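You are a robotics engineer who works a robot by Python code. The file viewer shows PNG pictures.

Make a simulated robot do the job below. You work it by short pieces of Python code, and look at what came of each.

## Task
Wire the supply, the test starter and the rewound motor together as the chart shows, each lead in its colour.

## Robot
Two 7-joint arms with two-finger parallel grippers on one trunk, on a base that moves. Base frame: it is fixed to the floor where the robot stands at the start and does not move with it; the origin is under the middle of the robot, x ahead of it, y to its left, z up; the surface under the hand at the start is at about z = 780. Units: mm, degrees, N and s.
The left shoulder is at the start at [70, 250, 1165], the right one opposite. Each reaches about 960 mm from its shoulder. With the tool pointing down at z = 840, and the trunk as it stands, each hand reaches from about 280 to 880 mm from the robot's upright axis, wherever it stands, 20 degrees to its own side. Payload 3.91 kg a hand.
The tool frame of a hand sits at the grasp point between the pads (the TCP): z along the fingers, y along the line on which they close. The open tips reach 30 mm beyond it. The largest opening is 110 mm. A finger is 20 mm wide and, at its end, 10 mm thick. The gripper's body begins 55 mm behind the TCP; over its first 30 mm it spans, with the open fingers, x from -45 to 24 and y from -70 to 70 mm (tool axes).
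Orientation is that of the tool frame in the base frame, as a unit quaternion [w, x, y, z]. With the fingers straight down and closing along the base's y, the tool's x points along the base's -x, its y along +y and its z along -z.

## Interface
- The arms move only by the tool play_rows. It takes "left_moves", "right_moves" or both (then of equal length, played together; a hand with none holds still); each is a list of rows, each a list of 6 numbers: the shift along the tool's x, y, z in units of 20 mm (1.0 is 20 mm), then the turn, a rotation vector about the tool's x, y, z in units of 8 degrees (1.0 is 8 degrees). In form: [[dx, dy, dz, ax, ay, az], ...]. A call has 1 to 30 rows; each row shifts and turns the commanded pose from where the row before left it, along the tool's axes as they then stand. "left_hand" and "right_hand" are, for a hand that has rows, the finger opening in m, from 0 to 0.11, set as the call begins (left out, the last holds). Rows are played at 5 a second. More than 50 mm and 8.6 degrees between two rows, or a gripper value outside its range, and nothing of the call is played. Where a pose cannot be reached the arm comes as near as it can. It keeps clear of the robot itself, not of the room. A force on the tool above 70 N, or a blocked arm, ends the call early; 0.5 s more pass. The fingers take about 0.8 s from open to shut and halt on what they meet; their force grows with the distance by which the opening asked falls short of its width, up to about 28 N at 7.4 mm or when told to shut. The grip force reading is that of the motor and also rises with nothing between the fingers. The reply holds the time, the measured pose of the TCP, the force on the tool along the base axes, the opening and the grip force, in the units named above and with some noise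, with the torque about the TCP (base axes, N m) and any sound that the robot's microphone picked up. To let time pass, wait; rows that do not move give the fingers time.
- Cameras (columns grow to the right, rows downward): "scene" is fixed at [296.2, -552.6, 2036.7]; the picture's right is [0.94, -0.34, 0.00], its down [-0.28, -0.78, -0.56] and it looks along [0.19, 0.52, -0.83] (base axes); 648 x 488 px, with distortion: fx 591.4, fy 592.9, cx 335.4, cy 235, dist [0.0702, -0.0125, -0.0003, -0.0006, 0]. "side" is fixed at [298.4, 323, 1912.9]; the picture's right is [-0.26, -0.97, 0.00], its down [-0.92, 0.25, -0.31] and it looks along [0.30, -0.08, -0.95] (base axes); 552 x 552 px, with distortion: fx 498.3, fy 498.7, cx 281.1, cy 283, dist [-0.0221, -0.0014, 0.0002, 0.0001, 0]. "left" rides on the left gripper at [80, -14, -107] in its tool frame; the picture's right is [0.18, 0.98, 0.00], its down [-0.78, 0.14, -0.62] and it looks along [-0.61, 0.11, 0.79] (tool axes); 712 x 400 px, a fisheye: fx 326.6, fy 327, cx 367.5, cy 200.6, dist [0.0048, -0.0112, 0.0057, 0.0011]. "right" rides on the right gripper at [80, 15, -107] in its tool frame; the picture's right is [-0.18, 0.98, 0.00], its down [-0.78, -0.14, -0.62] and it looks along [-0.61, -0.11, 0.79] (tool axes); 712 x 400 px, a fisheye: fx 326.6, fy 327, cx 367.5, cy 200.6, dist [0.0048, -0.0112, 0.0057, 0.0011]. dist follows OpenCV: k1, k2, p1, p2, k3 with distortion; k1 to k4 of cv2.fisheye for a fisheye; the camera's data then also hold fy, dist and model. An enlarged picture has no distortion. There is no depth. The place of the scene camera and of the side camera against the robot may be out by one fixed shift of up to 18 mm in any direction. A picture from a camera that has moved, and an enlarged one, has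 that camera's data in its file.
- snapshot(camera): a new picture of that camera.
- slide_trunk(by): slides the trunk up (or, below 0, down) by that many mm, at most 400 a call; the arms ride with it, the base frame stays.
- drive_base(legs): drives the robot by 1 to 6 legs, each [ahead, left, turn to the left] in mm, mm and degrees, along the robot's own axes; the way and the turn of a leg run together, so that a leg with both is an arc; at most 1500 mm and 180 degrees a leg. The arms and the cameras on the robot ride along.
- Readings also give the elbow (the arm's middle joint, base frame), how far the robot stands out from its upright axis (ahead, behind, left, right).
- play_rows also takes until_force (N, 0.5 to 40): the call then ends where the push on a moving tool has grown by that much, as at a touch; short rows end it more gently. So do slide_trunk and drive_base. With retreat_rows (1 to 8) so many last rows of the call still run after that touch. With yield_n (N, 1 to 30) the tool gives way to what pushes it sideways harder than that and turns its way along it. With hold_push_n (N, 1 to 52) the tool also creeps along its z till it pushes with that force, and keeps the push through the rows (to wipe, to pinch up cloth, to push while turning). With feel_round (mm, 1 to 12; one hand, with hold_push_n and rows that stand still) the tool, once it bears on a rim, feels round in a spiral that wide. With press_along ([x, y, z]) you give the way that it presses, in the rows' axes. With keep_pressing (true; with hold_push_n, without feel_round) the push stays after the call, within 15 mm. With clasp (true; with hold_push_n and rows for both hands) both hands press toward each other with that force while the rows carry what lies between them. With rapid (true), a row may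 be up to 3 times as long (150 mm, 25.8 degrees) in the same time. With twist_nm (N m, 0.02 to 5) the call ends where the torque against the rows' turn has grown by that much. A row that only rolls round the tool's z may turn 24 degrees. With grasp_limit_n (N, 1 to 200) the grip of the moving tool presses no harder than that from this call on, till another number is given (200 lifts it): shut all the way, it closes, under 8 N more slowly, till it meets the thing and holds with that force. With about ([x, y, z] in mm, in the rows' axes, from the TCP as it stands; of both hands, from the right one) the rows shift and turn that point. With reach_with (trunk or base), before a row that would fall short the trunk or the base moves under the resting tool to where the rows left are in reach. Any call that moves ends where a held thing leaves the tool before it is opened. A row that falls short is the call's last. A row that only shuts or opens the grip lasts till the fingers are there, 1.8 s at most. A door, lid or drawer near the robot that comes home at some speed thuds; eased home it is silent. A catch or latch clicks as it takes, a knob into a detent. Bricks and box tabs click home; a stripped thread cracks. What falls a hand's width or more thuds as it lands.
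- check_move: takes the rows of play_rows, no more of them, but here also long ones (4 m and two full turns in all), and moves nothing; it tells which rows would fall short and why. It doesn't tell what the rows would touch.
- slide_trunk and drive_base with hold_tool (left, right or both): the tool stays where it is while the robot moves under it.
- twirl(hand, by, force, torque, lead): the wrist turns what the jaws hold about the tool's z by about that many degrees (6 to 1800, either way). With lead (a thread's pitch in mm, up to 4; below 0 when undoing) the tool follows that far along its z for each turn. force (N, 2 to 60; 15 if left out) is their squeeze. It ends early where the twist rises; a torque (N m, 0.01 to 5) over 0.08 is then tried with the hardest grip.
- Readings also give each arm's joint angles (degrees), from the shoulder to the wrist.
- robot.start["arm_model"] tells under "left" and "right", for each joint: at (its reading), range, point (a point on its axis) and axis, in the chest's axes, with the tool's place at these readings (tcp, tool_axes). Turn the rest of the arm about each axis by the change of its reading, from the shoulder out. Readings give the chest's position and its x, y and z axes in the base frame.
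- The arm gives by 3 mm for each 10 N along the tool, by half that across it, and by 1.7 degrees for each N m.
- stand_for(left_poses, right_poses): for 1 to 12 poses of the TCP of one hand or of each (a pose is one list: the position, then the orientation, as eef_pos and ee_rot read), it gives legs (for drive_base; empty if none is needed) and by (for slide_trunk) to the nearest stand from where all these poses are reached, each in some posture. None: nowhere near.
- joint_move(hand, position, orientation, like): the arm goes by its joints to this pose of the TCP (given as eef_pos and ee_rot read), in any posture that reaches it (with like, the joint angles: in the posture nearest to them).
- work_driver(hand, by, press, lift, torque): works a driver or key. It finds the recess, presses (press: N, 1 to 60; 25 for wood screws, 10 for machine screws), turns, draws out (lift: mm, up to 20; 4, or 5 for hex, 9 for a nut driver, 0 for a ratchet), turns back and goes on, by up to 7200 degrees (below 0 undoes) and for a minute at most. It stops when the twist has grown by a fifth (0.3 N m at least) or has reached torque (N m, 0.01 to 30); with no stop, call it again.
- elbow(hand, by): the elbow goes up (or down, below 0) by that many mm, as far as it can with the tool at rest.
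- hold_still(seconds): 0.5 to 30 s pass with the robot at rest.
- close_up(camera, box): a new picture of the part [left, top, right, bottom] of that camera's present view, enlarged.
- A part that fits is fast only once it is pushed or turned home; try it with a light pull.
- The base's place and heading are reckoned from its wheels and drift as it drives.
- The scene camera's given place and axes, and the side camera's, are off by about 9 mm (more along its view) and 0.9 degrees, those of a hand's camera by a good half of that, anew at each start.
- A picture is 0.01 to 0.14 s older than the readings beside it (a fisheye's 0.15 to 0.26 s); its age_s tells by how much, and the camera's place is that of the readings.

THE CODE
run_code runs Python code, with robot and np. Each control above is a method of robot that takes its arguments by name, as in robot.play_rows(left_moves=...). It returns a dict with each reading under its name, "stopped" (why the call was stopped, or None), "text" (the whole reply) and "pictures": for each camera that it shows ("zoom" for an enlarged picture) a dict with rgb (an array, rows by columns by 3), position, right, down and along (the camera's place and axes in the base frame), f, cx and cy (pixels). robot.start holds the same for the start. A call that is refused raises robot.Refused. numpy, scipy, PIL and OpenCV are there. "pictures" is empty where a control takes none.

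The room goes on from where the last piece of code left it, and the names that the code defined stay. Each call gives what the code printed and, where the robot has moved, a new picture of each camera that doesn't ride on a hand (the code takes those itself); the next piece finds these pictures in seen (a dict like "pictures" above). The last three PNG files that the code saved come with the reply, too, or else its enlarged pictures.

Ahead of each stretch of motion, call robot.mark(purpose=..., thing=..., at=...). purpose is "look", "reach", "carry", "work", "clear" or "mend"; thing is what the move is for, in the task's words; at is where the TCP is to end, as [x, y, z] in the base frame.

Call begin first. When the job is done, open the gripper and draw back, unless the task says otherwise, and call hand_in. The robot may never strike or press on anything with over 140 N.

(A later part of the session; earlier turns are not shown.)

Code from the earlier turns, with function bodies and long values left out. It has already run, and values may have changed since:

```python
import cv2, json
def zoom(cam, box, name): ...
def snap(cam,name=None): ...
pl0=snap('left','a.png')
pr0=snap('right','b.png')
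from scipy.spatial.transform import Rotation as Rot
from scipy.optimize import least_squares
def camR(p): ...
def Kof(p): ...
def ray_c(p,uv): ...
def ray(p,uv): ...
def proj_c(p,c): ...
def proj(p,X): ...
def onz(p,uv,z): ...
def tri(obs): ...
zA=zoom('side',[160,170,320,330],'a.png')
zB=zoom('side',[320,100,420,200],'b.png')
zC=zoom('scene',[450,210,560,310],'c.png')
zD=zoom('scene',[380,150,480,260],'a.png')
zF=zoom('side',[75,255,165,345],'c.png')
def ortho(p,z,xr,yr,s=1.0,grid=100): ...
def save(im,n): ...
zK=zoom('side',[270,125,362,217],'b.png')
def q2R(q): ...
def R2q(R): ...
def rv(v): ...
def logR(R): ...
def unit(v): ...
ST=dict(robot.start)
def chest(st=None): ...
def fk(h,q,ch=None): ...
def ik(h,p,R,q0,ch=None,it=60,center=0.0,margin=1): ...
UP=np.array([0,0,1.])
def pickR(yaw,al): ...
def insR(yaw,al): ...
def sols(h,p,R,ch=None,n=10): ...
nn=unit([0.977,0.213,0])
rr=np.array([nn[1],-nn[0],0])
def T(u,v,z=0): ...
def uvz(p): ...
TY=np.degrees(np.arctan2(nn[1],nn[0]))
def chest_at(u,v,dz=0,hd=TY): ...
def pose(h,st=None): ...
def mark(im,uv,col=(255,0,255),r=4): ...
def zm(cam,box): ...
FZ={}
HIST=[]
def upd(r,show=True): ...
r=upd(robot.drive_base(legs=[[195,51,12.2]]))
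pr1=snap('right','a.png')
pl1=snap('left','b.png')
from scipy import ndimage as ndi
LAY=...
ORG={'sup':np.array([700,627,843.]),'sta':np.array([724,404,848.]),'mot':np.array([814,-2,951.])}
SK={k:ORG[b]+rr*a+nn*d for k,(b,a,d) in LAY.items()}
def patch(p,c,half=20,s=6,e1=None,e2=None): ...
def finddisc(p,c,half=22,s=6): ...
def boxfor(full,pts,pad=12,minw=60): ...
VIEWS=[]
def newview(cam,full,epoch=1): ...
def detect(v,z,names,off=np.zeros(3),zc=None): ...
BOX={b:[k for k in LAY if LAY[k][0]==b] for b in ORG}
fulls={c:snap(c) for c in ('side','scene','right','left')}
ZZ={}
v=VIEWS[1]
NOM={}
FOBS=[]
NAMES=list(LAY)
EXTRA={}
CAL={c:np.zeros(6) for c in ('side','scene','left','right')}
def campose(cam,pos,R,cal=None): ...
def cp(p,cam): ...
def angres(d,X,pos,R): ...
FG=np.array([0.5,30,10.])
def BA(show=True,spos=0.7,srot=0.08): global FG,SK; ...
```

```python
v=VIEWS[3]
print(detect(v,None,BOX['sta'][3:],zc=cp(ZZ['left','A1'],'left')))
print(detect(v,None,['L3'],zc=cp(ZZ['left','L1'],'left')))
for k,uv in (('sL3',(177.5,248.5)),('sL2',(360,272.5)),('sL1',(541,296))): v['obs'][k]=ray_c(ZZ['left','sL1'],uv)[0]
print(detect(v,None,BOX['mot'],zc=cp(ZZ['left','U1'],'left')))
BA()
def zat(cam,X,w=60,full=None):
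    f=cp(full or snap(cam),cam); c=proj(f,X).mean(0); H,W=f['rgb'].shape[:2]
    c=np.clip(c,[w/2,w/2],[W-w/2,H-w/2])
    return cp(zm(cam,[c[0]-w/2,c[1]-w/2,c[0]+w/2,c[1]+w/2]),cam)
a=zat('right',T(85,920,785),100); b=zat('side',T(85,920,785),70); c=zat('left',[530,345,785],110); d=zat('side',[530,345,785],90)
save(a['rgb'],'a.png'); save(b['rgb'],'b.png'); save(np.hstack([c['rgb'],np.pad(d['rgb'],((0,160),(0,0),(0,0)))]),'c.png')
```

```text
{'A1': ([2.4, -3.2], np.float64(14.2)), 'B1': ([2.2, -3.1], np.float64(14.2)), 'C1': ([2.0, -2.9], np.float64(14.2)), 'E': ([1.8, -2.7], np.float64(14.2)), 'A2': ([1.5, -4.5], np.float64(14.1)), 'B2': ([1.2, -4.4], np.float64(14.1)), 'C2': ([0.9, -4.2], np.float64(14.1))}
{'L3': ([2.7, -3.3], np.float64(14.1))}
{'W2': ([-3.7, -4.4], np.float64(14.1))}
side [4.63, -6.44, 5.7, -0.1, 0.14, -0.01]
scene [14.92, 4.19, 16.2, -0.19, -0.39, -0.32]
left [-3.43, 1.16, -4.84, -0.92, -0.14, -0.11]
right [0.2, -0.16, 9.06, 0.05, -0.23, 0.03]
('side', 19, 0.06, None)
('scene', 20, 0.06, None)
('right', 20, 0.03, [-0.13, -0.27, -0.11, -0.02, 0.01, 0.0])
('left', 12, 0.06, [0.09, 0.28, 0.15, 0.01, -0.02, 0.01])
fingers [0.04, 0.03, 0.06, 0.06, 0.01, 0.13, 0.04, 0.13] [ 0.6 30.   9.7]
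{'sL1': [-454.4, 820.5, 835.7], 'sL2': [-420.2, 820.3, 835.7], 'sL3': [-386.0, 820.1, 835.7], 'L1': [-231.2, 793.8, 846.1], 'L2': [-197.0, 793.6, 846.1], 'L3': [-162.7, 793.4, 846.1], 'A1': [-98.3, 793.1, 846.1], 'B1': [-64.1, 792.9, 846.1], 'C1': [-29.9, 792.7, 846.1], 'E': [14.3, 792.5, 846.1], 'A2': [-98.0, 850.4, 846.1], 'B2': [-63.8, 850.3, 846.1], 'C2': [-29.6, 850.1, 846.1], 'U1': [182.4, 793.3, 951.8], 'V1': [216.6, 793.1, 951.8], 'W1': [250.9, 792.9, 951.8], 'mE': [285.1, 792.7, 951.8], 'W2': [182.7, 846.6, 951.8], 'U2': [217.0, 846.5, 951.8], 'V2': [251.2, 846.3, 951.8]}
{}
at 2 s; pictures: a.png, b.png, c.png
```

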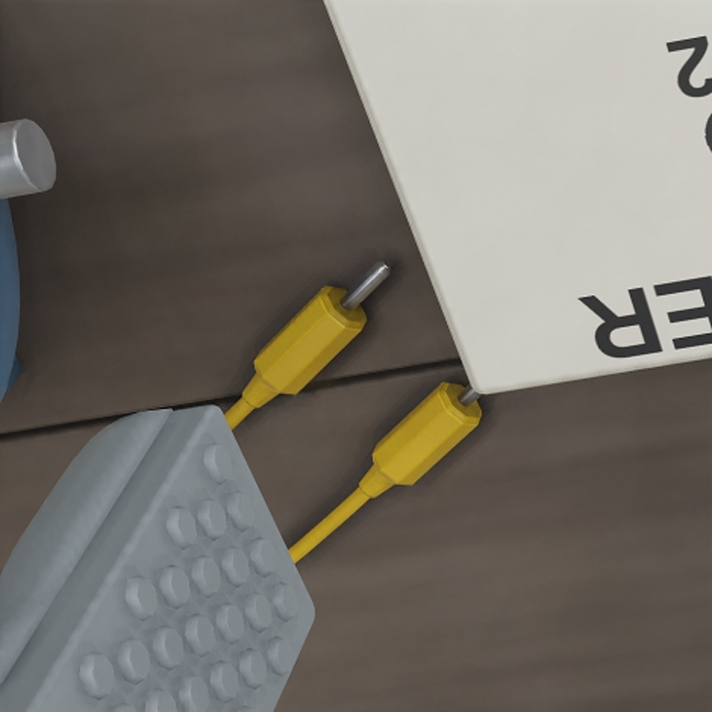

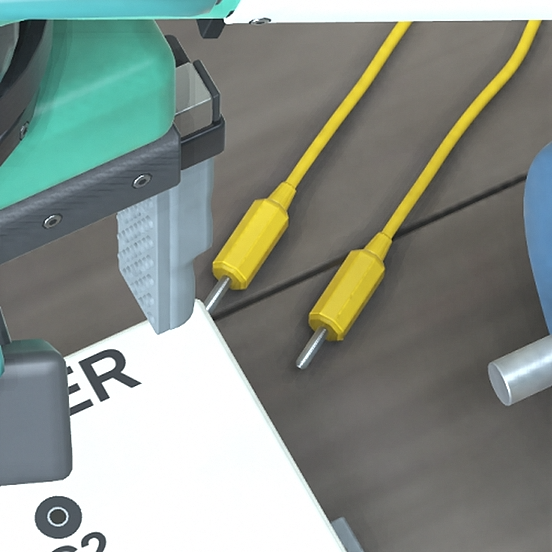

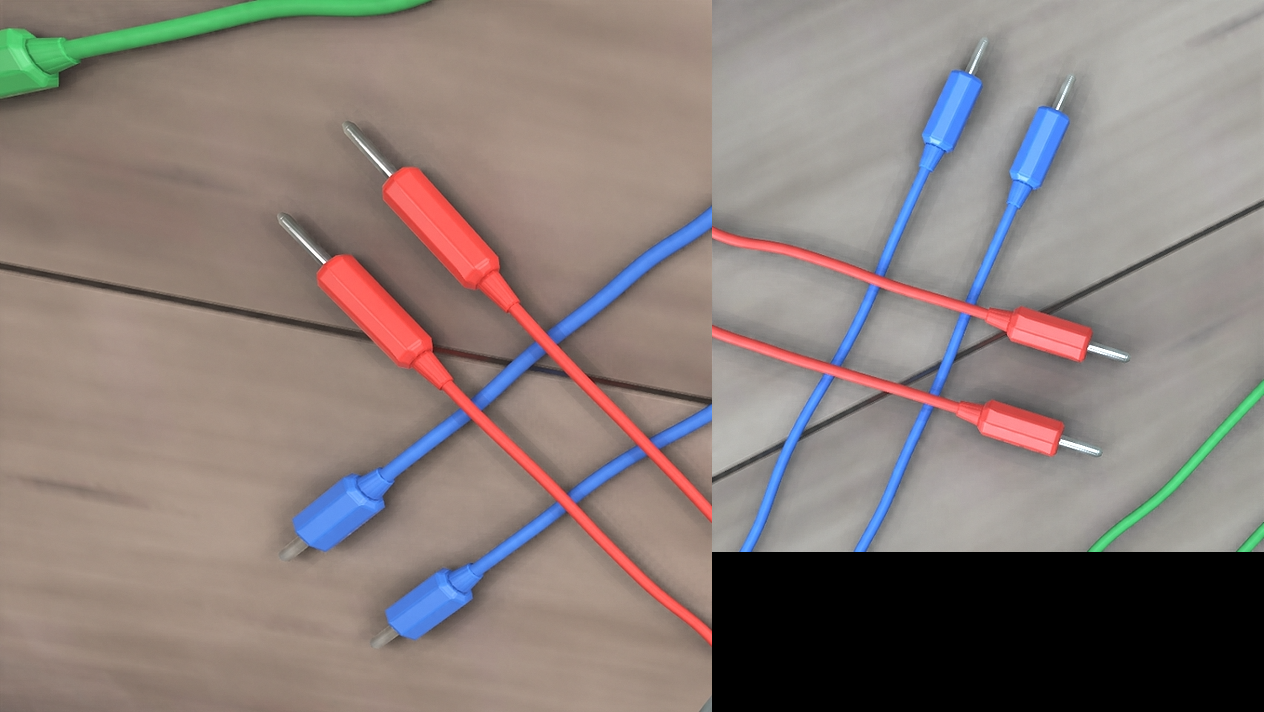

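```python
for n,p1,p2 in [('tip',(344,122),(1102-712,452)),('front',(397,178),(1061-712,439)),('rear',(489,278),(980-712,413)),('relief',(515,307),(958-712,408)),
                ('tip',(279,214),(1128-712,358)),('front',(331,266),(1089-712,346)),('rear',(422,357),(1010-712,322)),('relief',(446,384),(988-712,316))]:
    X,e=tri([(c,p1),(d,p2)]); print(n,uvz(X),e)
for n,p1,p2 in [('tip',(387,264),(299,367)),('pinbase',(347,305),(323,329)),('relief',(248,401),(386,236)),('1 pinbase',(463,401),(227,278)),('1 relief',(366,490),(291,184))]:
    X,e=tri([(a,p1),(b,p2)]); print(n,uvz(X),e)
im=patch(c,T(-225,545,786),45,8)[0]; im2=patch(d,T(-225,545,786),45,8)[0]
save(np.hstack([im,im2]),'a.png')
```

```text
tip [-215.5  514.7  782.5] [0.4, 0.4]
front [-226.7  526.   781.8] [0.4, 0.4]
rear [-248.8  547.5  783.3] [0.8, 0.8]
relief [-255.3  553.5  783.4] [0.2, 0.2]
tip [-191.5  540.9  783.6] [0.4, 0.4]
front [-202.3  552.   782.6] [0.1, 0.1]
rear [-224.3  573.   783.7] [0.4, 0.4]
relief [-230.6  578.9  784.8] [0.1, 0.1]
tip [ 78.8 895.  773.7] [0.3, 0.3]
pinbase [ 91.4 902.4 776.6] [0.4, 0.4]
relief [124.4 921.2 780.8] [0.6, 0.6]
1 pinbase [ 71.7 932.4 778.7] [0.6, 0.6]
1 relief [107.3 954.9 775.8] [0.5, 0.5]
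at 2 s; pictures: a.png
```

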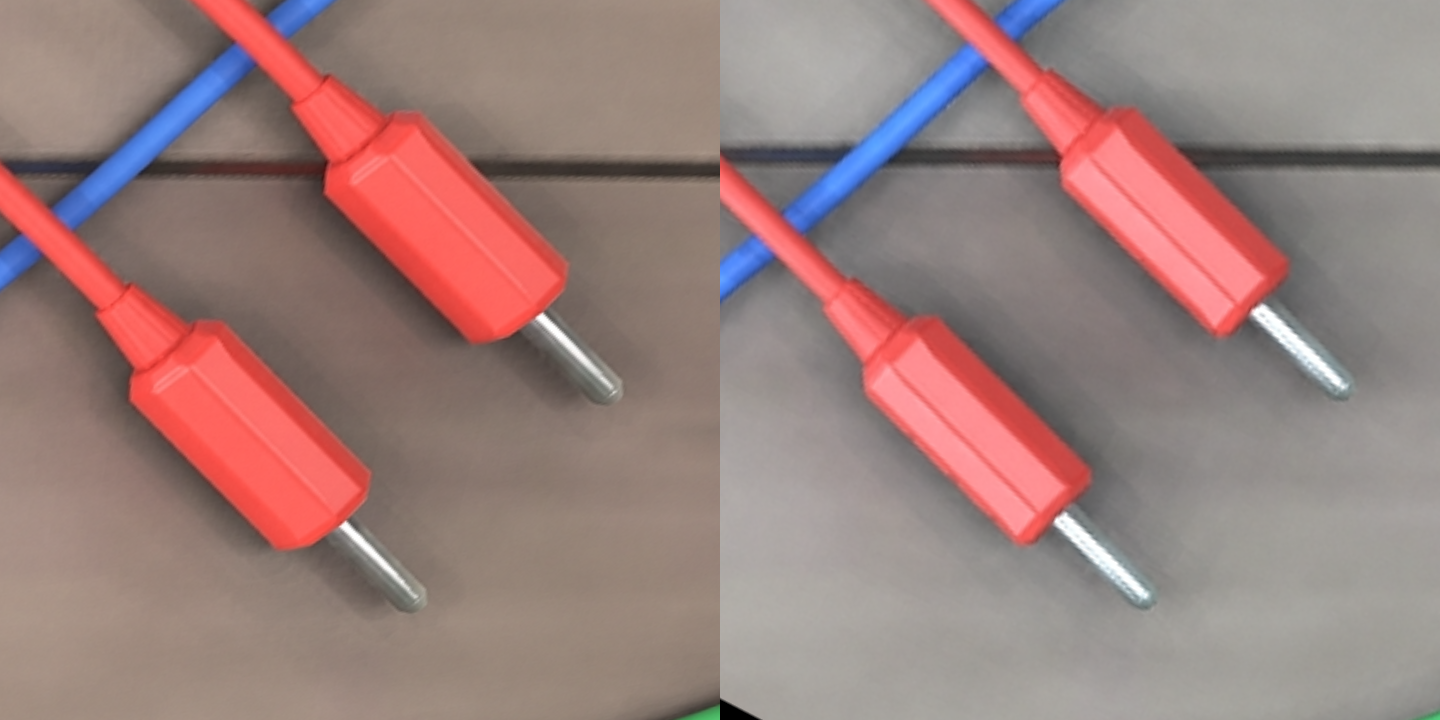

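```python
print(np.linalg.norm(pl0['position']-pr0['position']),np.linalg.norm(pl1['position']-pr1['position']),pl0['position'][2],pl1['position'][2],pr0['position'][2],pr1['position'][2])
def toolpose(h,p=None):
    p=p or snap(h); Rc=Rot.from_matrix(camR(p)).as_matrix(); R=Rc@NOM[h][1].T
    return np.array(p['position'],float)-R@NOM[h][0],R
def dense(wps,sig=2.0,mm=44,dg=7.8):
    P=[];Q=[]
    for (p0,R0),(p1,R1) in zip(wps[:-1],wps[1:]):
        w=logR(R0.T@R1); n=max(2,int(np.ceil(20*max(np.linalg.norm(p1-p0)/mm,np.degrees(np.linalg.norm(w))/dg))))
        for t in np.arange(n)/n: P.append(p0+(p1-p0)*t); Q.append(Rot.from_matrix(R0@rv(w*t)).as_quat())
    P.append(wps[-1][0]); Q.append(Rot.from_matrix(wps[-1][1]).as_quat()); P=np.array(P); Q=np.array(Q)
    for i in range(1,len(Q)):
        if Q[i]@Q[i-1]<0: Q[i]=-Q[i]
    if sig and len(wps)>2:
        k=int(sig*20*3); X=np.c_[P,Q]
        X=np.vstack([np.repeat(X[:1],k,0),X,np.repeat(X[-1:],k,0)]); X=ndi.gaussian_filter1d(X,sig*20*0.5,axis=0,mode='nearest')
        P,Q=X[:,:3],X[:,3:]; Q=Q/np.linalg.norm(Q,axis=1)[:,None]
    return P,Q
def poses(wps,sig=2.0,mm=44,dg=7.8,n=None):
    P,Q=dense(wps,sig,mm,dg)
    ds=np.maximum(np.linalg.norm(np.diff(P,axis=0),axis=1)/mm,np.degrees(2*np.arccos(np.clip((Q[1:]*Q[:-1]).sum(1),-1,1)))/dg)
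    s=np.r_[0,np.cumsum(ds+1e-9)]; L=s[-1]
    n=n or int(np.ceil(L+ (1.6 if L>2 else 0.5)))
    w=np.minimum(1,np.minimum(np.arange(n)+1,n-np.arange(n))/2.5+0.0); t=np.cumsum(w)/w.sum()*L
    out=[]
    for ti in t:
        p=np.array([np.interp(ti,s,P[:,i]) for i in range(3)]); q=np.array([np.interp(ti,s,Q[:,i]) for i in range(4)])
        out.append((p,Rot.from_quat(q).as_matrix()))
    out[-1]=wps[-1]
    return out
def rows_of(start,ps):
    p0,R0=start; rows=[]
    for p,R in ps:
        rows.append([float(x) for x in np.r_[R0.T@(p-p0)/20,np.degrees(logR(R0.T@R))/8].round(5)]); p0,R0=p,R
    return rows
CH=(np.array([191.5,73.5,1168.6]),chest()[1])
def track(h,ps,q0=None,center=0.3):
    q=np.array(ST[h+'_joint angles'] if q0 is None else q0,float); out=[]
    for p,R in ps:
        q,e=ik(h,p,R,q,CH,it=14,center=center); out.append((q.copy(),e))
    return out
def report(h,ps,q0=None,step=3):
    tr=track(h,ps,q0)
    for i,((p,R),(q,e)) in enumerate(zip(ps,tr)):
        if i%step==0 or i==len(ps)-1 or e>2: 
            P=fk(h,q,CH)[2]; print(i,uvz(p+R[:,2]*30).round(),q.round(),'el',uvz(P[3]).round(),'wr',uvz(P[5]).round(),round(e,1))
    return tr[-1][0]
def colmask(im,col):
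    hsv=cv2.cvtColor(im,cv2.COLOR_RGB2HSV).astype(int); H,Sa,V=hsv[...,0],hsv[...,1],hsv[...,2]
    if col=='r': return ((H<7)|(H>170))&(Sa>85)&(V>70)&(im[...,0].astype(int)-im[...,1]>55)
    if col=='y': return (H>19)&(H<36)&(Sa>95)&(V>70)
    if col=='g': return (H>50)&(H<76)&(Sa>80)&(V>50)
    if col=='b': return (H>104)&(H<122)&(Sa>95)&(V>70)
ZP=784.0
def findplug(p,c,col,z=None,half=45,s=6):
    c=np.array([c[0],c[1],ZP if z is None else z]); im,P=patch(p,c,half,s); m=ndi.binary_fill_holes(ndi.binary_closing(colmask(im,col),iterations=2))
    op=cv2.morphologyEx(m.astype(np.uint8),cv2.MORPH_OPEN,cv2.getStructuringElement(cv2.MORPH_ELLIPSE,(10*s+1,10*s+1)))
    lab,n=ndi.label(op); best=None
    for i in range(1,n+1):
        mm=lab==i; ar=mm.sum()/s/s
        if not 250<ar<800: continue
        X=P[mm].mean(0)
        if best is None or np.linalg.norm(X-c)<np.linalg.norm(best[0]-c): best=(X,mm,ar)
    if best is None: return None,im
    X,mm,ar=best; D=P[mm]-X; d=np.linalg.svd(D[::7],full_matrices=False)[2][0]
    for it in range(3):
        e=np.cross(UP,d); a=(P-X)@d; b=(P-X)@e
        aa=np.arange(-8,8.1,1); mid=[];wd=[]
        for t in aa:
            sel=m&(np.abs(a-t)<0.5)&(np.abs(b)<10)&cv2.dilate(mm.astype(np.uint8),np.ones((7,7),np.uint8)).astype(bool); mid.append((b[sel].max()+b[sel].min())/2); wd.append(b[sel].max()-b[sel].min())
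        k,b0=np.polyfit(aa,mid,1); X=X+e*b0; d=unit(d+k*e)
    a=(P-X)@d; b=(P-X)@np.cross(UP,d)
    if (m&(a>18)&(a<26)&(np.abs(b)<4)).sum()>(m&(a<-18)&(a>-26)&(np.abs(b)<4)).sum(): d=-d; a=-a; b=-b
    sel=m&(np.abs(b)>4.6)&(np.abs(b)<6)&(np.abs(a)<22); lo,hi=np.percentile(a[sel],[0.5,99.5]); X=X+d*(lo+hi)/2
    im=im.copy()
    for t in (-15,0,15,31):
        q=X+d*t-c; cv2.circle(im,(int((q@rr+half)*s),int((half-q@nn)*s)),3,(255,0,255),-1)
    return dict(X=X,d=d,yaw=float(np.degrees(np.arctan2(d[1],d[0]))),w=float(np.median(wd)),l=float(hi-lo)),im
def fmt(f): return 'None' if f is None else f"uvz {uvz(f['X']).round(1)} yaw {f['yaw']:.1f} w {f['w']:.1f} l {f['l']:.1f}"
ims=[]
for p in (a,b):
    f,im=findplug(p,T(80,940),'y'); print(fmt(f)); ims.append(im)
for p in (c,d):
    f,im=findplug(p,T(-238,537),'r'); print(fmt(f)); ims.append(im)
save(cv2.resize(np.hstack(ims),None,fx=0.6,fy=0.6),'a.png')
CMD={h:toolpose(h) for h in ('left','right')}
for h in CMD: print(CMD[h][0],ST[h+'_eef_pos'])
Rp=pickR(135,80); tip=T(86,941,784)
wps=[CMD['right'],(tip-Rp[:,2]*30+UP*230+T(-30,-30),Rp),(tip-Rp[:,2]*100,Rp)]
ps=poses(wps); report('right',ps,step=2)
print(robot.check_move(right_moves=rows_of(CMD['right'],ps))['text'])
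```

```text
415.4743915092722 416.22132333651524 1184.4 1184.0 1234.3 1235.5
uvz [ 82.2 937.9 784. ] yaw 134.2 w 14.1 l 32.5
uvz [ 82.6 936.8 784. ] yaw 133.7 w 14.5 l 32.3
uvz [-237.8  536.   784. ] yaw -123.2 w 15.4 l 31.0
uvz [-238.   536.6  784. ] yaw -122.6 w 13.3 l 29.6
[ 429.   568.6 1076.8] [431.5, 567.9, 1076.4]
[ 736.4  257.4 1128.3] [735.9, 256.3, 1126.2]
0 [ -87.  781. 1094.] [  96.    7.  -76.   79.  -86.  105. -103.] el [ 250.  665. 1214.] wr [ -86.  784. 1314.] 0.0
2 [ -52.  812. 1075.] [ 98.  11. -82.  77. -81. 100. -96.] el [ 280.  660. 1224.] wr [ -46.  822. 1294.] 0.0
4 [ -14.  847. 1053.] [ 98.  15. -87.  73. -78.  96. -90.] el [ 304.  656. 1223.] wr [   1.  862. 1272.] 0.0
6 [  25.  882. 1031.] [ 98.  17. -90.  68. -76.  93. -84.] el [ 321.  653. 1216.] wr [  49.  901. 1248.] 0.0
8 [ 63. 917. 978.] [ 94.  19. -93.  62. -76.  89. -81.] el [ 331.  653. 1191.] wr [  94.  938. 1195.] 0.0
10 [ 84. 937. 900.] [ 88.  18. -95.  56. -78.  84. -86.] el [ 327.  654. 1152.] wr [ 117.  957. 1117.] 0.0
12 [ 96. 948. 853.] [ 84.  17. -95.  51. -80.  81. -90.] el [ 318.  655. 1126.] wr [ 128.  968. 1070.] 0.0
every row is in reach
at 2 s; pictures: scene, side, a.png
```

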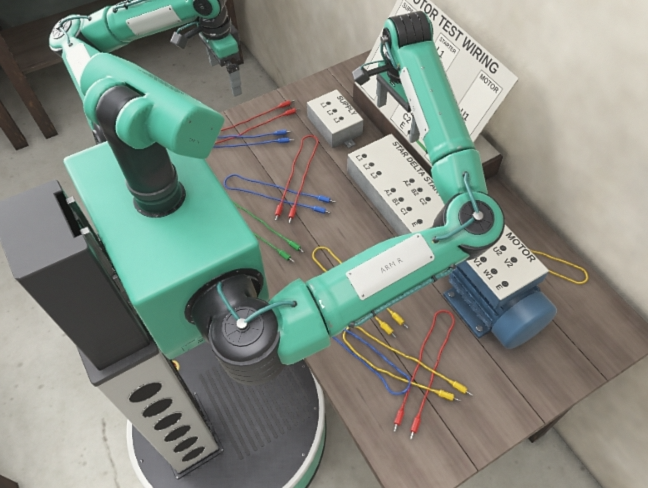

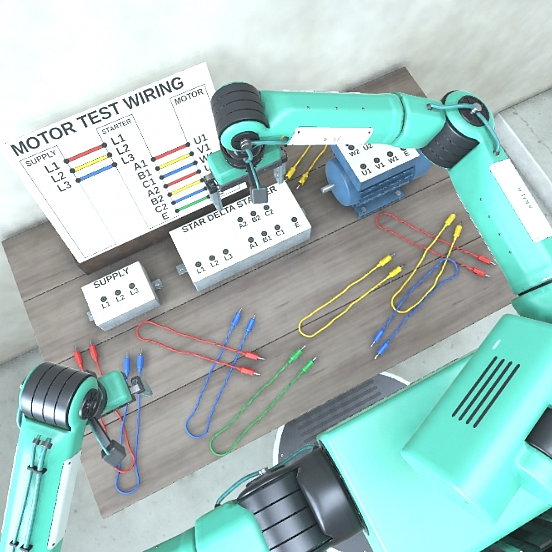

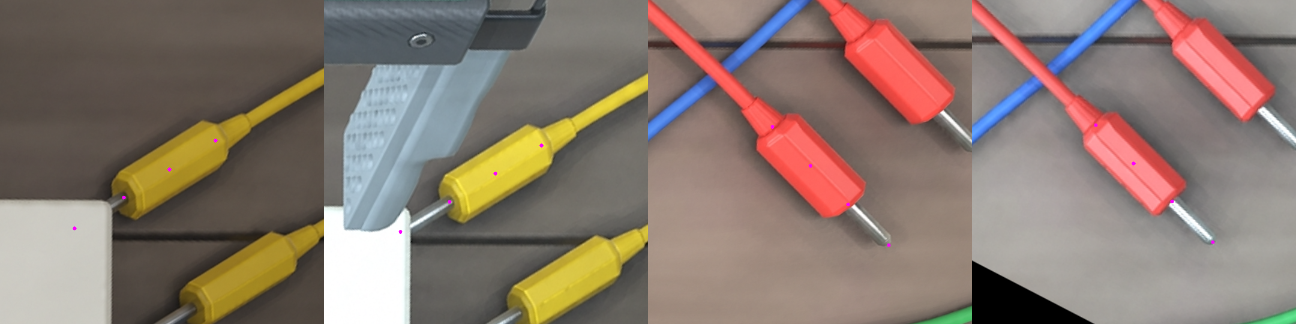

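```python
zb=cp(zB,'side'); zc=cp(zC,'scene'); zk=cp(zK,'side')
print('terminal corners',[uvz(onz(zc,uv,951.8)).round().tolist() for uv in [(80,179),(305,53),(535,297),(302,437)]])
print('shaft tip',uvz(tri([(b,(499,385)),(a,(38,158))])[0]))
print('stand corner',uvz(tri([(cp(zA,'side'),(312,52)),(cp(zD,'scene'),(396,143))])[0]))
print('starter corners',[uvz(onz(cp(zA,'side'),uv,846)).round().tolist() for uv in [(32,213),(430,34),(522,196),(114,390)]])
print('supply corners',[uvz(onz(cp(zF,'side'),uv,835.7)).round().tolist() for uv in [(40,198),(392,40),(490,265),(132,430)]])
z=zat('right',T(170,830,860),200); im=z['rgb'].copy()
th=np.radians(np.arange(0,360,10))
for u,r in ((150,65),):
    mark(im,proj(z,np.array([T(u,820+r*np.cos(t),846+r*np.sin(t)) for t in th])),r=2)
save(im,'a.png')
```

```text
terminal corners [[160.0, 761.0, 952.0], [161.0, 889.0, 952.0], [310.0, 888.0, 952.0], [308.0, 760.0, 952.0]]
shaft tip [110.3 829.5 843.5]
stand corner [-39.4 912.3 861. ]
starter corners [[-258.0, 898.0, 846.0], [43.0, 896.0, 846.0], [41.0, 758.0, 846.0], [-260.0, 759.0, 846.0]]
supply corners [[-489.0, 870.0, 836.0], [-349.0, 868.0, 836.0], [-351.0, 769.0, 836.0], [-490.0, 771.0, 836.0]]
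at 2 s; pictures: a.png
```

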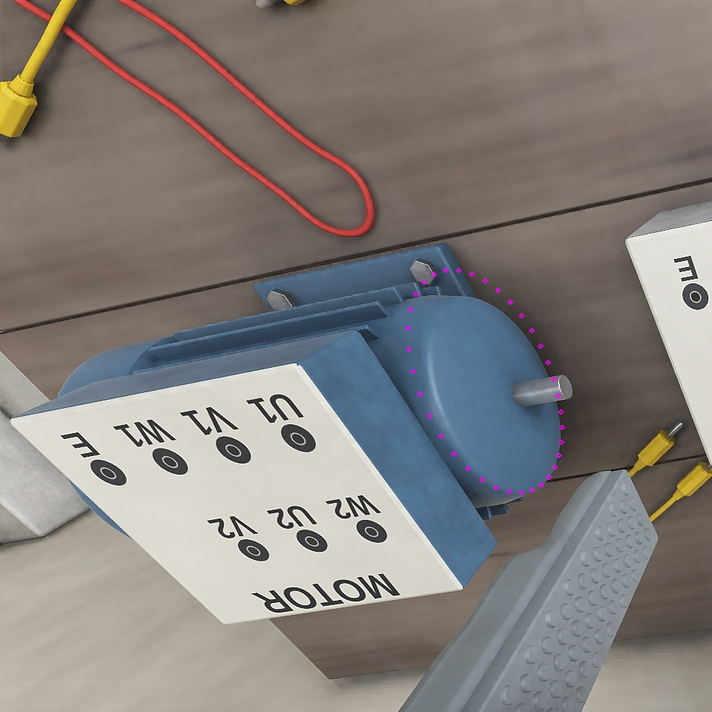

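```python
LOG={'left':[],'right':[]}
def state(h):
    p,R=pose(h); return f"{h} t={ST['time_s']} tip {uvz(p+R[:,2]*30).round(1)} err {uvz(p-CMD[h][0]).round(1)} rot {np.degrees(logR(R@CMD[h][1].T)).round(1)} F {uvz(np.array(ST[h+'_ft_force'])).round(1)} open {ST[h+'_opening']} grip {ST[h+'_grasp_force']} q {np.round(ST[h+'_joint angles']).astype(int).tolist()} el {uvz(np.array(ST[h+'_elbow'])).round()} chestz {ST['chest position'][2]}"
def play(h,ps,op=None,quiet=False,**kw):
    rows=rows_of(CMD[h],ps); assert len(rows)<=30,len(rows)
    a={h+'_moves':rows}
    if op is not None: a[h+'_hand']=op/1000
    r=upd(robot.play_rows(**a,**kw),False); CMD[h]=ps[-1]
    extra={k:v for k,v in r.items() if k not in robot.start and k!='pictures'}
    if r['stopped'] or extra: print('STOP',r['stopped'],extra)
    if not quiet: print(state(h))
    return r
def slide(by):
    global CH
    r=upd(robot.slide_trunk(by=by),False); CH=(CH[0]+UP*by,CH[1])
    for h in CMD: CMD[h]=(CMD[h][0]+UP*by,CMD[h][1]); print(state(h))
for h in CMD: CMD[h]=((CMD[h][0]+pose(h)[0])/2,CMD[h][1])
Rp=pickR(134,80); tip=T(84,938.5,784)
way=(tip-Rp[:,2]*30+UP*230+T(-10,-10),Rp)
robot.mark(purpose='reach',thing='far plug of the yellow lead behind the motor',at=(tip-Rp[:,2]*30).tolist())
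slide(70)
r=play('right',poses([CMD['right'],way]),op=26)
print(r['pictures'].keys())
p=snap('right','a.png'); tp=toolpose('right',p); print(uvz(tp[0]-CMD['right'][0]),np.degrees(logR(tp[1]@CMD['right'][1].T)))
```

```text
left t=3.5 tip [-463.   540.2 1116.4] err [ 0.5 -1.1 -0.2] rot [-0.1  0.1  0.1] F [-0.5  1.   0.2] open 110.1 grip 0.1 q [-6, 80, 32, 134, 100, -115, 43] el [-677.  282. 1173.] chestz 1238.4
right t=3.5 tip [ -94.4  771.9 1166.5] err [-0.4 -2.  -0.7] rot [-0.  -0.   0.1] F [ 0.6  0.5 -0.8] open 109.8 grip 0.0 q [94, 6, -72, 81, -89, 108, -104] el [ 243.  666. 1268.] chestz 1238.4
STOP None {"right joints allow a turn about the tool's z of": [250.0, -90.0]}
right t=6.6 tip [  75.1  926.1 1014.5] err [ 1.2 -2.4  0.5] rot [0.  0.1 0.1] F [-0.1 -0.7  0.4] open 26.0 grip 0.0 q [86, 19, -82, 60, -87, 92, -81] el [ 335.  652. 1208.] chestz 1239.4
dict_keys([])
[ 1.1 -0.3  0.4] [0.  0.1 0.3]
at 7 s; pictures: scene, side, a.png
```

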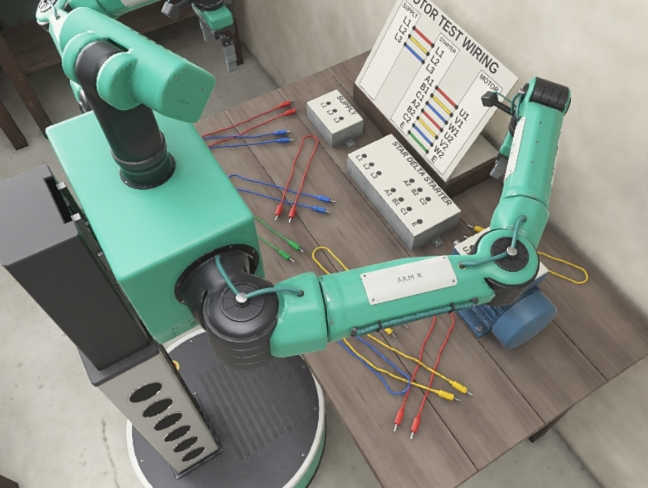

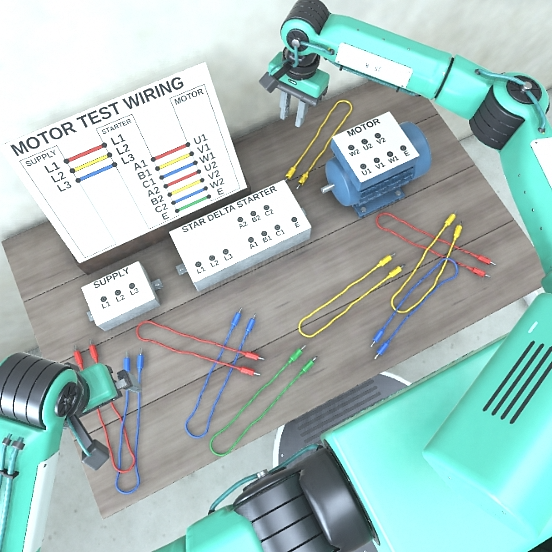

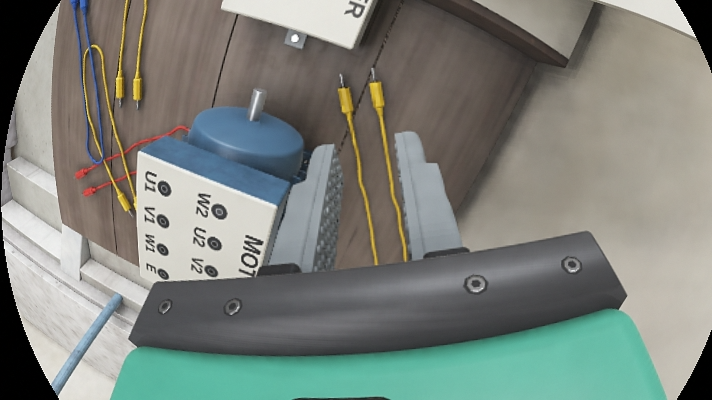

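```python
FUSE={}
def fused(h):
    key=(h,ST['time_s'],tuple(ST[h+'_eef_pos']))
    if key not in FUSE:
        p=snap(h); a=toolpose(h,p); b=pose(h)
        R=a[1]@rv(0.5*logR(a[1].T@b[1])); t=(a[0]+b[0])/2
        FUSE[key]=(t,R,p); LOG[h].append((CMD[h],a,b,list(ST[h+'_joint angles'])))
    return FUSE[key]
def setpose(p,pos,R):
    q=dict(p); q['position']=pos; q['right'],q['down'],q['along']=R.T; return q
def handcam(h,p,tp=None,cal=True):
    t,R=tp or fused(h)[:2]; q=setpose(p,t+R@NOM[h][0],R@NOM[h][1])
    return cp(q,h) if cal else q
def full(cam): return handcam(cam,fused(cam)[2]) if cam in CMD else cp(robot.start['pictures'][cam],cam)
def zbox(cam,box):
    z=zm(cam,box); return handcam(cam,z) if cam in CMD else cp(z,cam)
def zat(cam,X,w=60):
    f=full(cam); c=proj(f,X).mean(0); H,W=f['rgb'].shape[:2]
    c=np.clip(c,[w/2,w/2],[W-w/2,H-w/2]); return zbox(cam,[c[0]-w/2,c[1]-w/2,c[0]+w/2,c[1]+w/2])
def inview(f,X,m=8):
    uv=proj(f,X)[0]; H,W=f['rgb'].shape[:2]; c=(X-f['position'])@camR(f)
    return c[2]>0.3*np.linalg.norm(c) and m<uv[0]<W-m and m<uv[1]<H-m
def addview(h,names=None,show=True,half=14):
    f=full(h); v=newview(h,handcam(h,fused(h)[2],cal=False)); out={}
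    for k in names or NAMES:
        if not inview(f,SK[k]): continue
        d=np.linalg.norm(SK[k]-f['position'])
        if d>650 or (f['position'][2]-SK[k][2])/d<0.2: continue
        z=zat(h,SK[k],max(50,min(160,327*45/d)))
        b=finddisc(z,SK[k],half=half)
        if b is not None and abs(b[2]-14.1)<0.7: v['obs'][k]=ray_c(z,proj(z,b[0]))[0]; out[k]=uvz(b[0]-SK[k])[:2].round(1).tolist()
    if show: print(h,out)
    return v
v=addview('right',half=18)
t,R,_=fused('right'); zf=zat('right',t+R[:,2]*25,130)
pts=np.array([[sx*FG[2],s*(13+FG[0]),FG[1]] for s in (-1,1) for sx in (1,-1)])@R.T+t
im=zf['rgb'].copy(); mark(im,proj(zf,pts)); print(proj(zf,pts)); save(im,'a.png')
BA()
z=zat('right',T(82,937,784),80); f,im=findplug(z,T(82,937),'y'); print(fmt(f))
```

```text
right {'U1': [-0.4, -5.9], 'V1': [-0.3, -6.0], 'W1': [-0.2, -6.1], 'mE': [-0.1, -6.1], 'W2': [-0.3, -5.8], 'U2': [-0.2, -5.9], 'V2': [-0.1, -6.0]}
[[179.4 264.2]
 [231.1 451.5]
 [498.7 211. ]
 [527.  406.1]]
side [4.37, -6.69, 7.94, -0.2, 0.16, 0.1]
scene [11.48, 1.33, 22.23, -0.22, -0.36, -0.2]
left [-3.31, 1.43, -6.56, -0.91, -0.21, -0.04]
right [0.51, 0.22, 7.46, 0.12, -0.32, 0.07]
('side', 19, 0.07, None)
('scene', 20, 0.05, None)
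('right', 20, 0.04, [-1.71, -0.05, -0.03, -0.01, 0.04, -0.05])
('left', 12, 0.08, [0.29, -0.1, 0.28, 0.01, -0.03, -0.02])
('right', 7, 0.02, [0.91, 0.16, -0.19, 0.01, -0.03, 0.05])
fingers [0.05, 0.05, 0.13, 0.03, 0.11, 0.07, 0.08, 0.14] [ 1.2 30.   9.8]
{'sL1': [-453.1, 817.8, 839.2], 'sL2': [-419.0, 817.5, 839.2], 'sL3': [-385.0, 817.2, 839.2], 'L1': [-231.1, 790.7, 849.8], 'L2': [-197.1, 790.4, 849.8], 'L3': [-163.1, 790.1, 849.8], 'A1': [-99.1, 789.7, 849.8], 'B1': [-65.1, 789.4, 849.8], 'C1': [-31.1, 789.1, 849.8], 'E': [12.9, 788.8, 849.8], 'A2': [-98.7, 846.6, 849.8], 'B2': [-64.7, 846.4, 849.8], 'C2': [-30.7, 846.1, 849.8], 'U1': [179.9, 789.3, 954.9], 'V1': [213.9, 789.1, 954.9], 'W1': [247.9, 788.8, 954.9], 'mE': [281.9, 788.5, 954.9], 'W2': [180.3, 842.3, 954.9], 'U2': [214.3, 842.0, 954.9], 'V2': [248.3, 841.7, 954.9]}
{}
uvz [ 82.3 932.3 784. ] yaw 133.9 w 13.0 l 30.1
at 7 s; pictures: a.png
```

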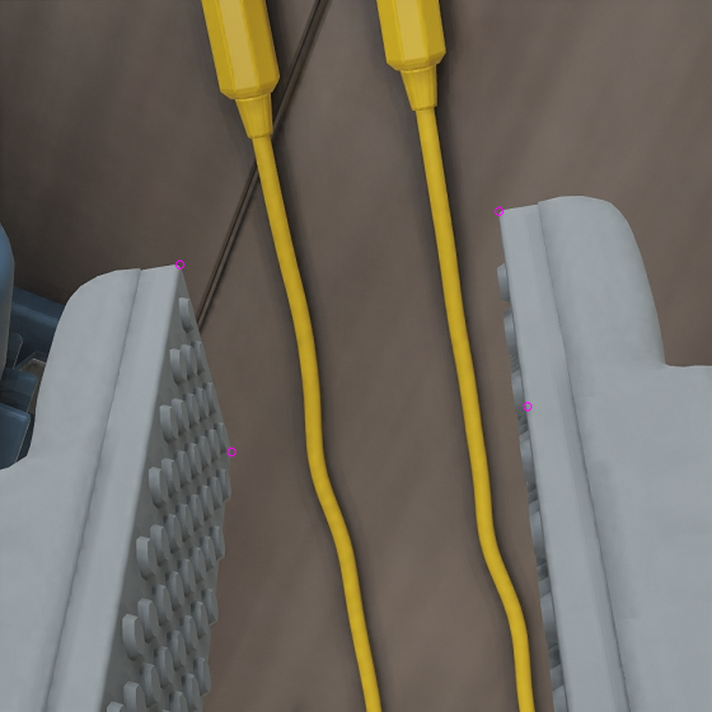

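```python
FOBS+= [('right',26,-1,1,ray_c(zf,(180,264))[0]),('right',26,-1,-1,ray_c(zf,(231.5,452))[0]),('right',26,1,1,ray_c(zf,(498.7,209.5))[0])]
for v in VIEWS[2:4]:
    h=v['cam']; R=v['R']@NOM[h][1].T; t=v['pos']-R@NOM[h][0]; t2,R2=pose(h,v['st']); R=R@rv(0.5*logR(R.T@R2)); t=(t+t2)/2
    v['pos']=t+R@NOM[h][0]; v['R']=R@NOM[h][1]
BA(spos=0.8,srot=0.12)
ZP=786.5
z=zat('right',T(82,935,786),80); f,im=findplug(z,T(82,935),'y'); print(fmt(f))
print(fmt(findplug(zat('side',T(82,935,786),70),T(82,935),'y')[0]))
def grasp_pose(f,al,back=3.0,clear=1.0,ztab=780.0):
    # lower fingertip corner `back` mm behind the body's middle, `clear` above the table
    R=pickR(f['yaw'],al); c=f['X']-f['d']*back; c=np.array([c[0],c[1],ztab+clear])
    return c-R@np.array([-10,0,30.]),R
G=grasp_pose(f,80,back=11,clear=1.5)
H=(G[0]-G[1][:,2]*30,G[1])
r=play('right',poses([CMD['right'],(H[0]-H[1][:,2]*90,H[1]),H]))
z=zat('right',f['X'],130); f2,im=findplug(z,f['X'],'y'); print(fmt(f2)); snap('right','a.png')
```

```text
side [4.09, -6.71, 10.71, -0.18, 0.19, 0.13]
scene [11.84, 2.15, 24.63, -0.22, -0.33, -0.18]
left [-3.25, 1.39, -5.13, -0.85, -0.23, 0.01]
right [0.49, 0.06, 8.72, 0.11, -0.34, 0.08]
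('side', 19, 0.07, None)
('scene', 20, 0.05, None)
('right', 20, 0.03, [-1.44, 0.08, 0.34, -0.04, 0.05, -0.08])
('left', 12, 0.07, [0.14, -0.31, 0.15, 0.03, -0.04, -0.08])
('right', 7, 0.02, [1.03, 0.23, -0.43, 0.04, -0.07, 0.06])
fingers [0.08, 0.14, 0.19, 0.05, 0.07, 0.15, 0.08, 0.1, 0.14, 0.09, 0.08] [ 0.7 30.   9.8]
{'sL1': [-452.0, 818.4, 838.0], 'sL2': [-418.0, 818.1, 838.0], 'sL3': [-384.0, 817.8, 838.0], 'L1': [-230.3, 791.3, 848.5], 'L2': [-196.4, 791.0, 848.5], 'L3': [-162.4, 790.7, 848.5], 'A1': [-98.5, 790.3, 848.5], 'B1': [-64.5, 790.0, 848.5], 'C1': [-30.6, 789.7, 848.5], 'E': [13.4, 789.3, 848.5], 'A2': [-98.0, 847.1, 848.5], 'B2': [-64.0, 846.9, 848.5], 'C2': [-30.1, 846.6, 848.5], 'U1': [180.2, 789.8, 953.5], 'V1': [214.2, 789.5, 953.5], 'W1': [248.2, 789.2, 953.5], 'mE': [282.1, 789.0, 953.5], 'W2': [180.7, 842.7, 953.5], 'U2': [214.6, 842.4, 953.5], 'V2': [248.6, 842.2, 953.5]}
{}
uvz [ 82.3 932.3 786.5] yaw 133.8 w 12.9 l 29.7
uvz [ 81.5 932.5 786.5] yaw 133.7 w 14.4 l 31.9
STOP None {"right joints allow a turn about the tool's z of": [260.0, -80.0]}
right t=8.5 tip [ 87.4 933.9 813. ] err [-0.4 -1.7  0.3] rot [-0.1  0.  -0.1] F [-0.5 -0.1  0.5] open 26.0 grip 0.1 q [72, 14, -86, 47, -92, 77, -90] el [ 306.  640. 1114.] chestz 1239.4
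uvz [ 81.2 933.1 786.5] yaw 133.9 w 12.9 l 29.5
at 9 s; pictures: scene, side, a.png
```

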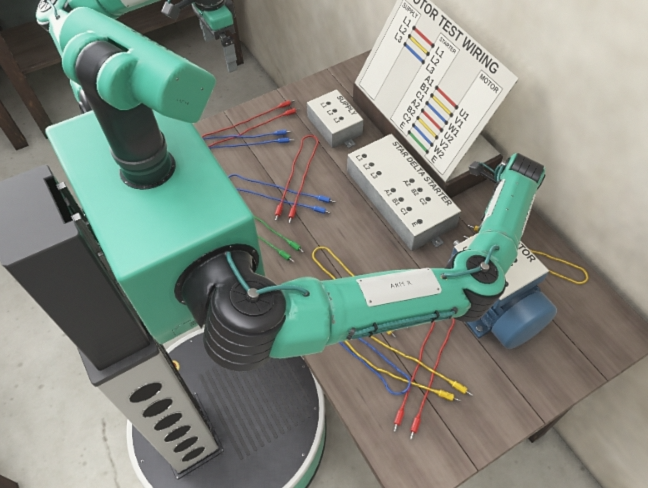

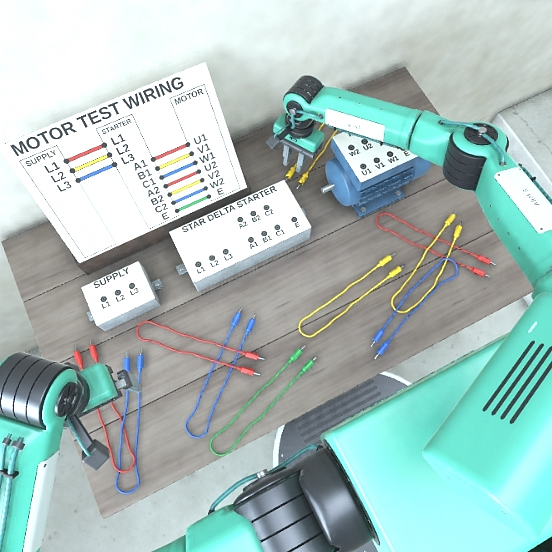

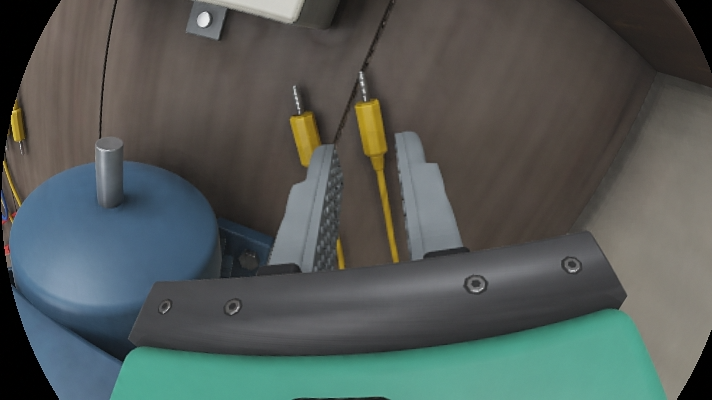

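```python
def rel(h,tg):
    t,R,_=fused(h); p,Rc=CMD[h]
    return p+(tg[0]-t), tg[1]@R.T@Rc if False else tg[1]
def play(h,ps,op=None,quiet=False,**kw):
    rows=rows_of(CMD[h],ps); assert len(rows)<=30,len(rows)
    a={h+'_moves':rows}
    if op is not None: a[h+'_hand']=op/1000
    r=upd(robot.play_rows(**a,**kw),False); CMD[h]=ps[-1]
    extra={k:v for k,v in r.items() if k not in robot.start and k!='pictures' and 'joints allow' not in k}
    if r['stopped'] or extra: print('STOP',r['stopped'],extra)
    if not quiet: print(state(h))
    return r
def line(a,b,n):
    w=logR(a[1].T@b[1]); t=np.sin(np.pi/2*np.arange(1,n+1)/n)
    return [(a[0]+(b[0]-a[0])*s,a[1]@rv(w*s)) for s in t]
G=rel('right',grasp_pose(f2,80,back=11,clear=0.0))
r=play('right',line(CMD['right'],G,4))
z=zat('right',f2['X'],110); save(z['rgb'],'a.png')
t,R,_=fused('right'); print('corner',uvz(t+R@[-10,0,30]))
```

```text
right t=9.6 tip [ 82.3 933.1 782.8] err [-0.1 -1.3  1.3] rot [-0.1  0.  -0.2] F [-0.8  1.3  1.7] open 26.1 grip 0.7 q [70, 12, -87, 43, -93, 75, -92] el [ 288.  638. 1101.] chestz 1239.4
corner [ 89.8 938.7 780.9]
at 10 s; pictures: scene, side, a.png
```

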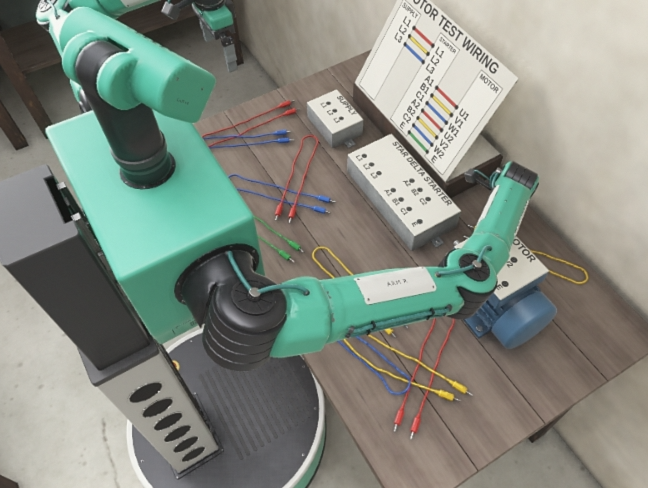

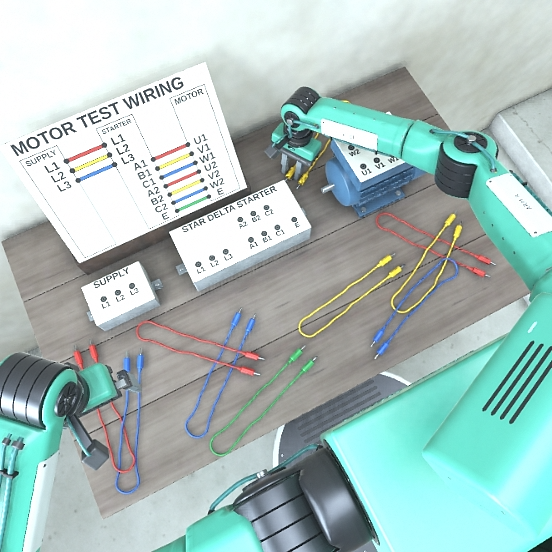

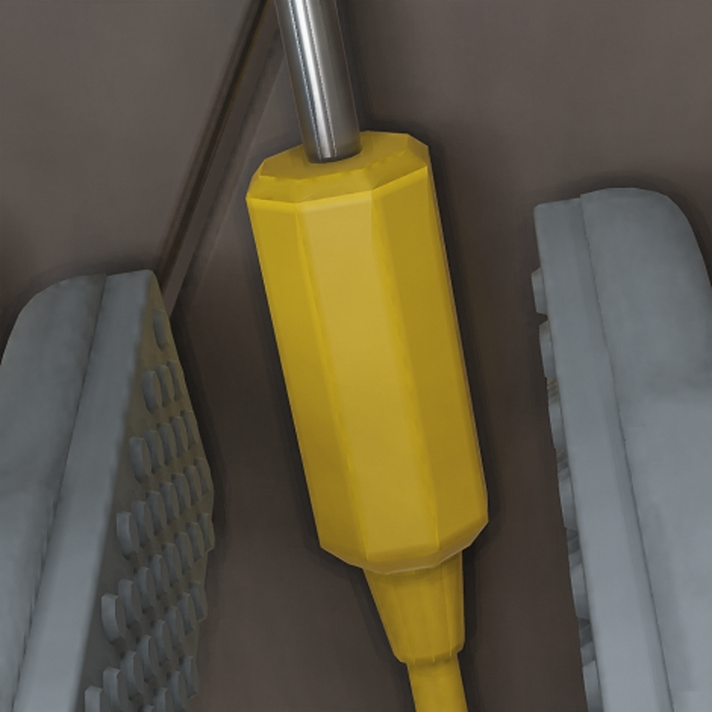

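```python
def close(h):
    p,R=CMD[h]; return play(h,[(p+UP*0.6,R)],op=0)
close('right')
def tipat(X,R): return (np.array(X,float)-R[:,2]*30,R)
Ri=insR(TY+15,80); R0=CMD['right'][1]
w=logR(R0.T@Ri); print(np.degrees(np.linalg.norm(w)))
Rm=R0@rv(w*0.55)
wps=[CMD['right'],(CMD['right'][0]+UP*240,R0),tipat(T(70,850,1230),R0@rv(w*0.3)),tipat(T(45,675,1350),Rm)]
ps=poses(wps); q=report('right',ps)
ps2=poses([wps[-1],tipat(T(140,680,1230),R0@rv(w*0.8)),tipat(T(270,710,1090),Ri),tipat(T(214,789,1020),Ri)]); report('right',ps2,q)
z=zat('right',f2['X']+f2['d']*8,150); save(z['rgb'],'a.png')
```

```text
right t=10.1 tip [ 82.1 933.3 782.8] err [-0.4 -1.   0.7] rot [-0.1  0.  -0.2] F [-0.9  0.3  2.1] open 11.5 grip 27.6 q [70, 12, -87, 43, -93, 75, -92] el [ 286.  638. 1101.] chestz 1239.4
110.91659059607002
0 [ 82. 934. 799.] [ 71.  13. -87.  44. -92.  76. -92.] el [ 290.  641. 1108.] wr [ 115.  954. 1015.] 0.0
3 [ 82. 934. 915.] [ 80.  17. -86.  55. -89.  84. -85.] el [ 323.  649. 1167.] wr [ 115.  954. 1132.] 0.0
6 [  81.  924. 1038.] [ 90.  21. -86.  64. -85.  90. -81.] el [ 346.  649. 1237.] wr [ 108.  932. 1257.] 0.0
9 [  75.  881. 1152.] [102.  26. -89.  83. -87.  90. -76.] el [ 382.  627. 1314.] wr [  84.  841. 1369.] 0.0
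12 [  65.  814. 1252.] [115.  30. -89. 100. -89.  91. -74.] el [ 404.  591. 1387.] wr [  64.  722. 1452.] 0.0
15 [  51.  715. 1322.] [128.  32. -88. 116. -89.  93. -69.] el [ 415.  545. 1451.] wr [  49.  582. 1497.] 0.0
17 [  45.  675. 1350.] [134.  32. -86. 121. -87.  93. -68.] el [ 414.  521. 1479.] wr [  45.  527. 1513.] 0.0
0 [  55.  676. 1338.] [133.  33. -88. 124. -90.  91. -68.] el [ 426.  517. 1473.] wr [  56.  521. 1495.] 0.0
3 [ 122.  680. 1254.] [ 126.   48.  -96.  143. -116.   85.  -73.] el [ 504.  498. 1402.] wr [ 135.  500. 1374.] 9.7
4 [ 146.  683. 1225.] [ 120.   53.  -96.  143. -123.   82.  -81.] el [ 529.  491. 1361.] wr [ 160.  521. 1350.] 35.0
5 [ 172.  688. 1196.] [ 110.   61.  -94.  143. -131.   74.  -91.] el [ 563.  464. 1308.] wr [ 200.  540. 1316.] 51.6
6 [ 198.  694. 1168.] [  99.   72.  -93.  143. -144.   59.  -99.] el [ 596.  407. 1256.] wr [ 254.  549. 1263.] 56.7
7 [ 223.  700. 1139.] [  51.   80.  -57.  143. -163.   46. -104.] el [ 612.  343. 1188.] wr [ 297.  539. 1197.] 46.9
8 [ 245.  710. 1109.] [  -2.   60.   -5.  143. -163.   45. -131.] el [ 566.  278. 1032.] wr [ 312.  522. 1148.] 23.7
9 [ 250.  730. 1076.] [  -6.   45.   -1.  142. -163.   46. -148.] el [504. 256. 953.] wr [ 304.  521. 1117.] 0.0
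12 [ 214.  789. 1020.] [  -1.   26.   -6.  130. -163.   43. -168.] el [395. 283. 876.] wr [ 270.  580. 1058.] 0.0
at 10 s; pictures: scene, side, a.png
```

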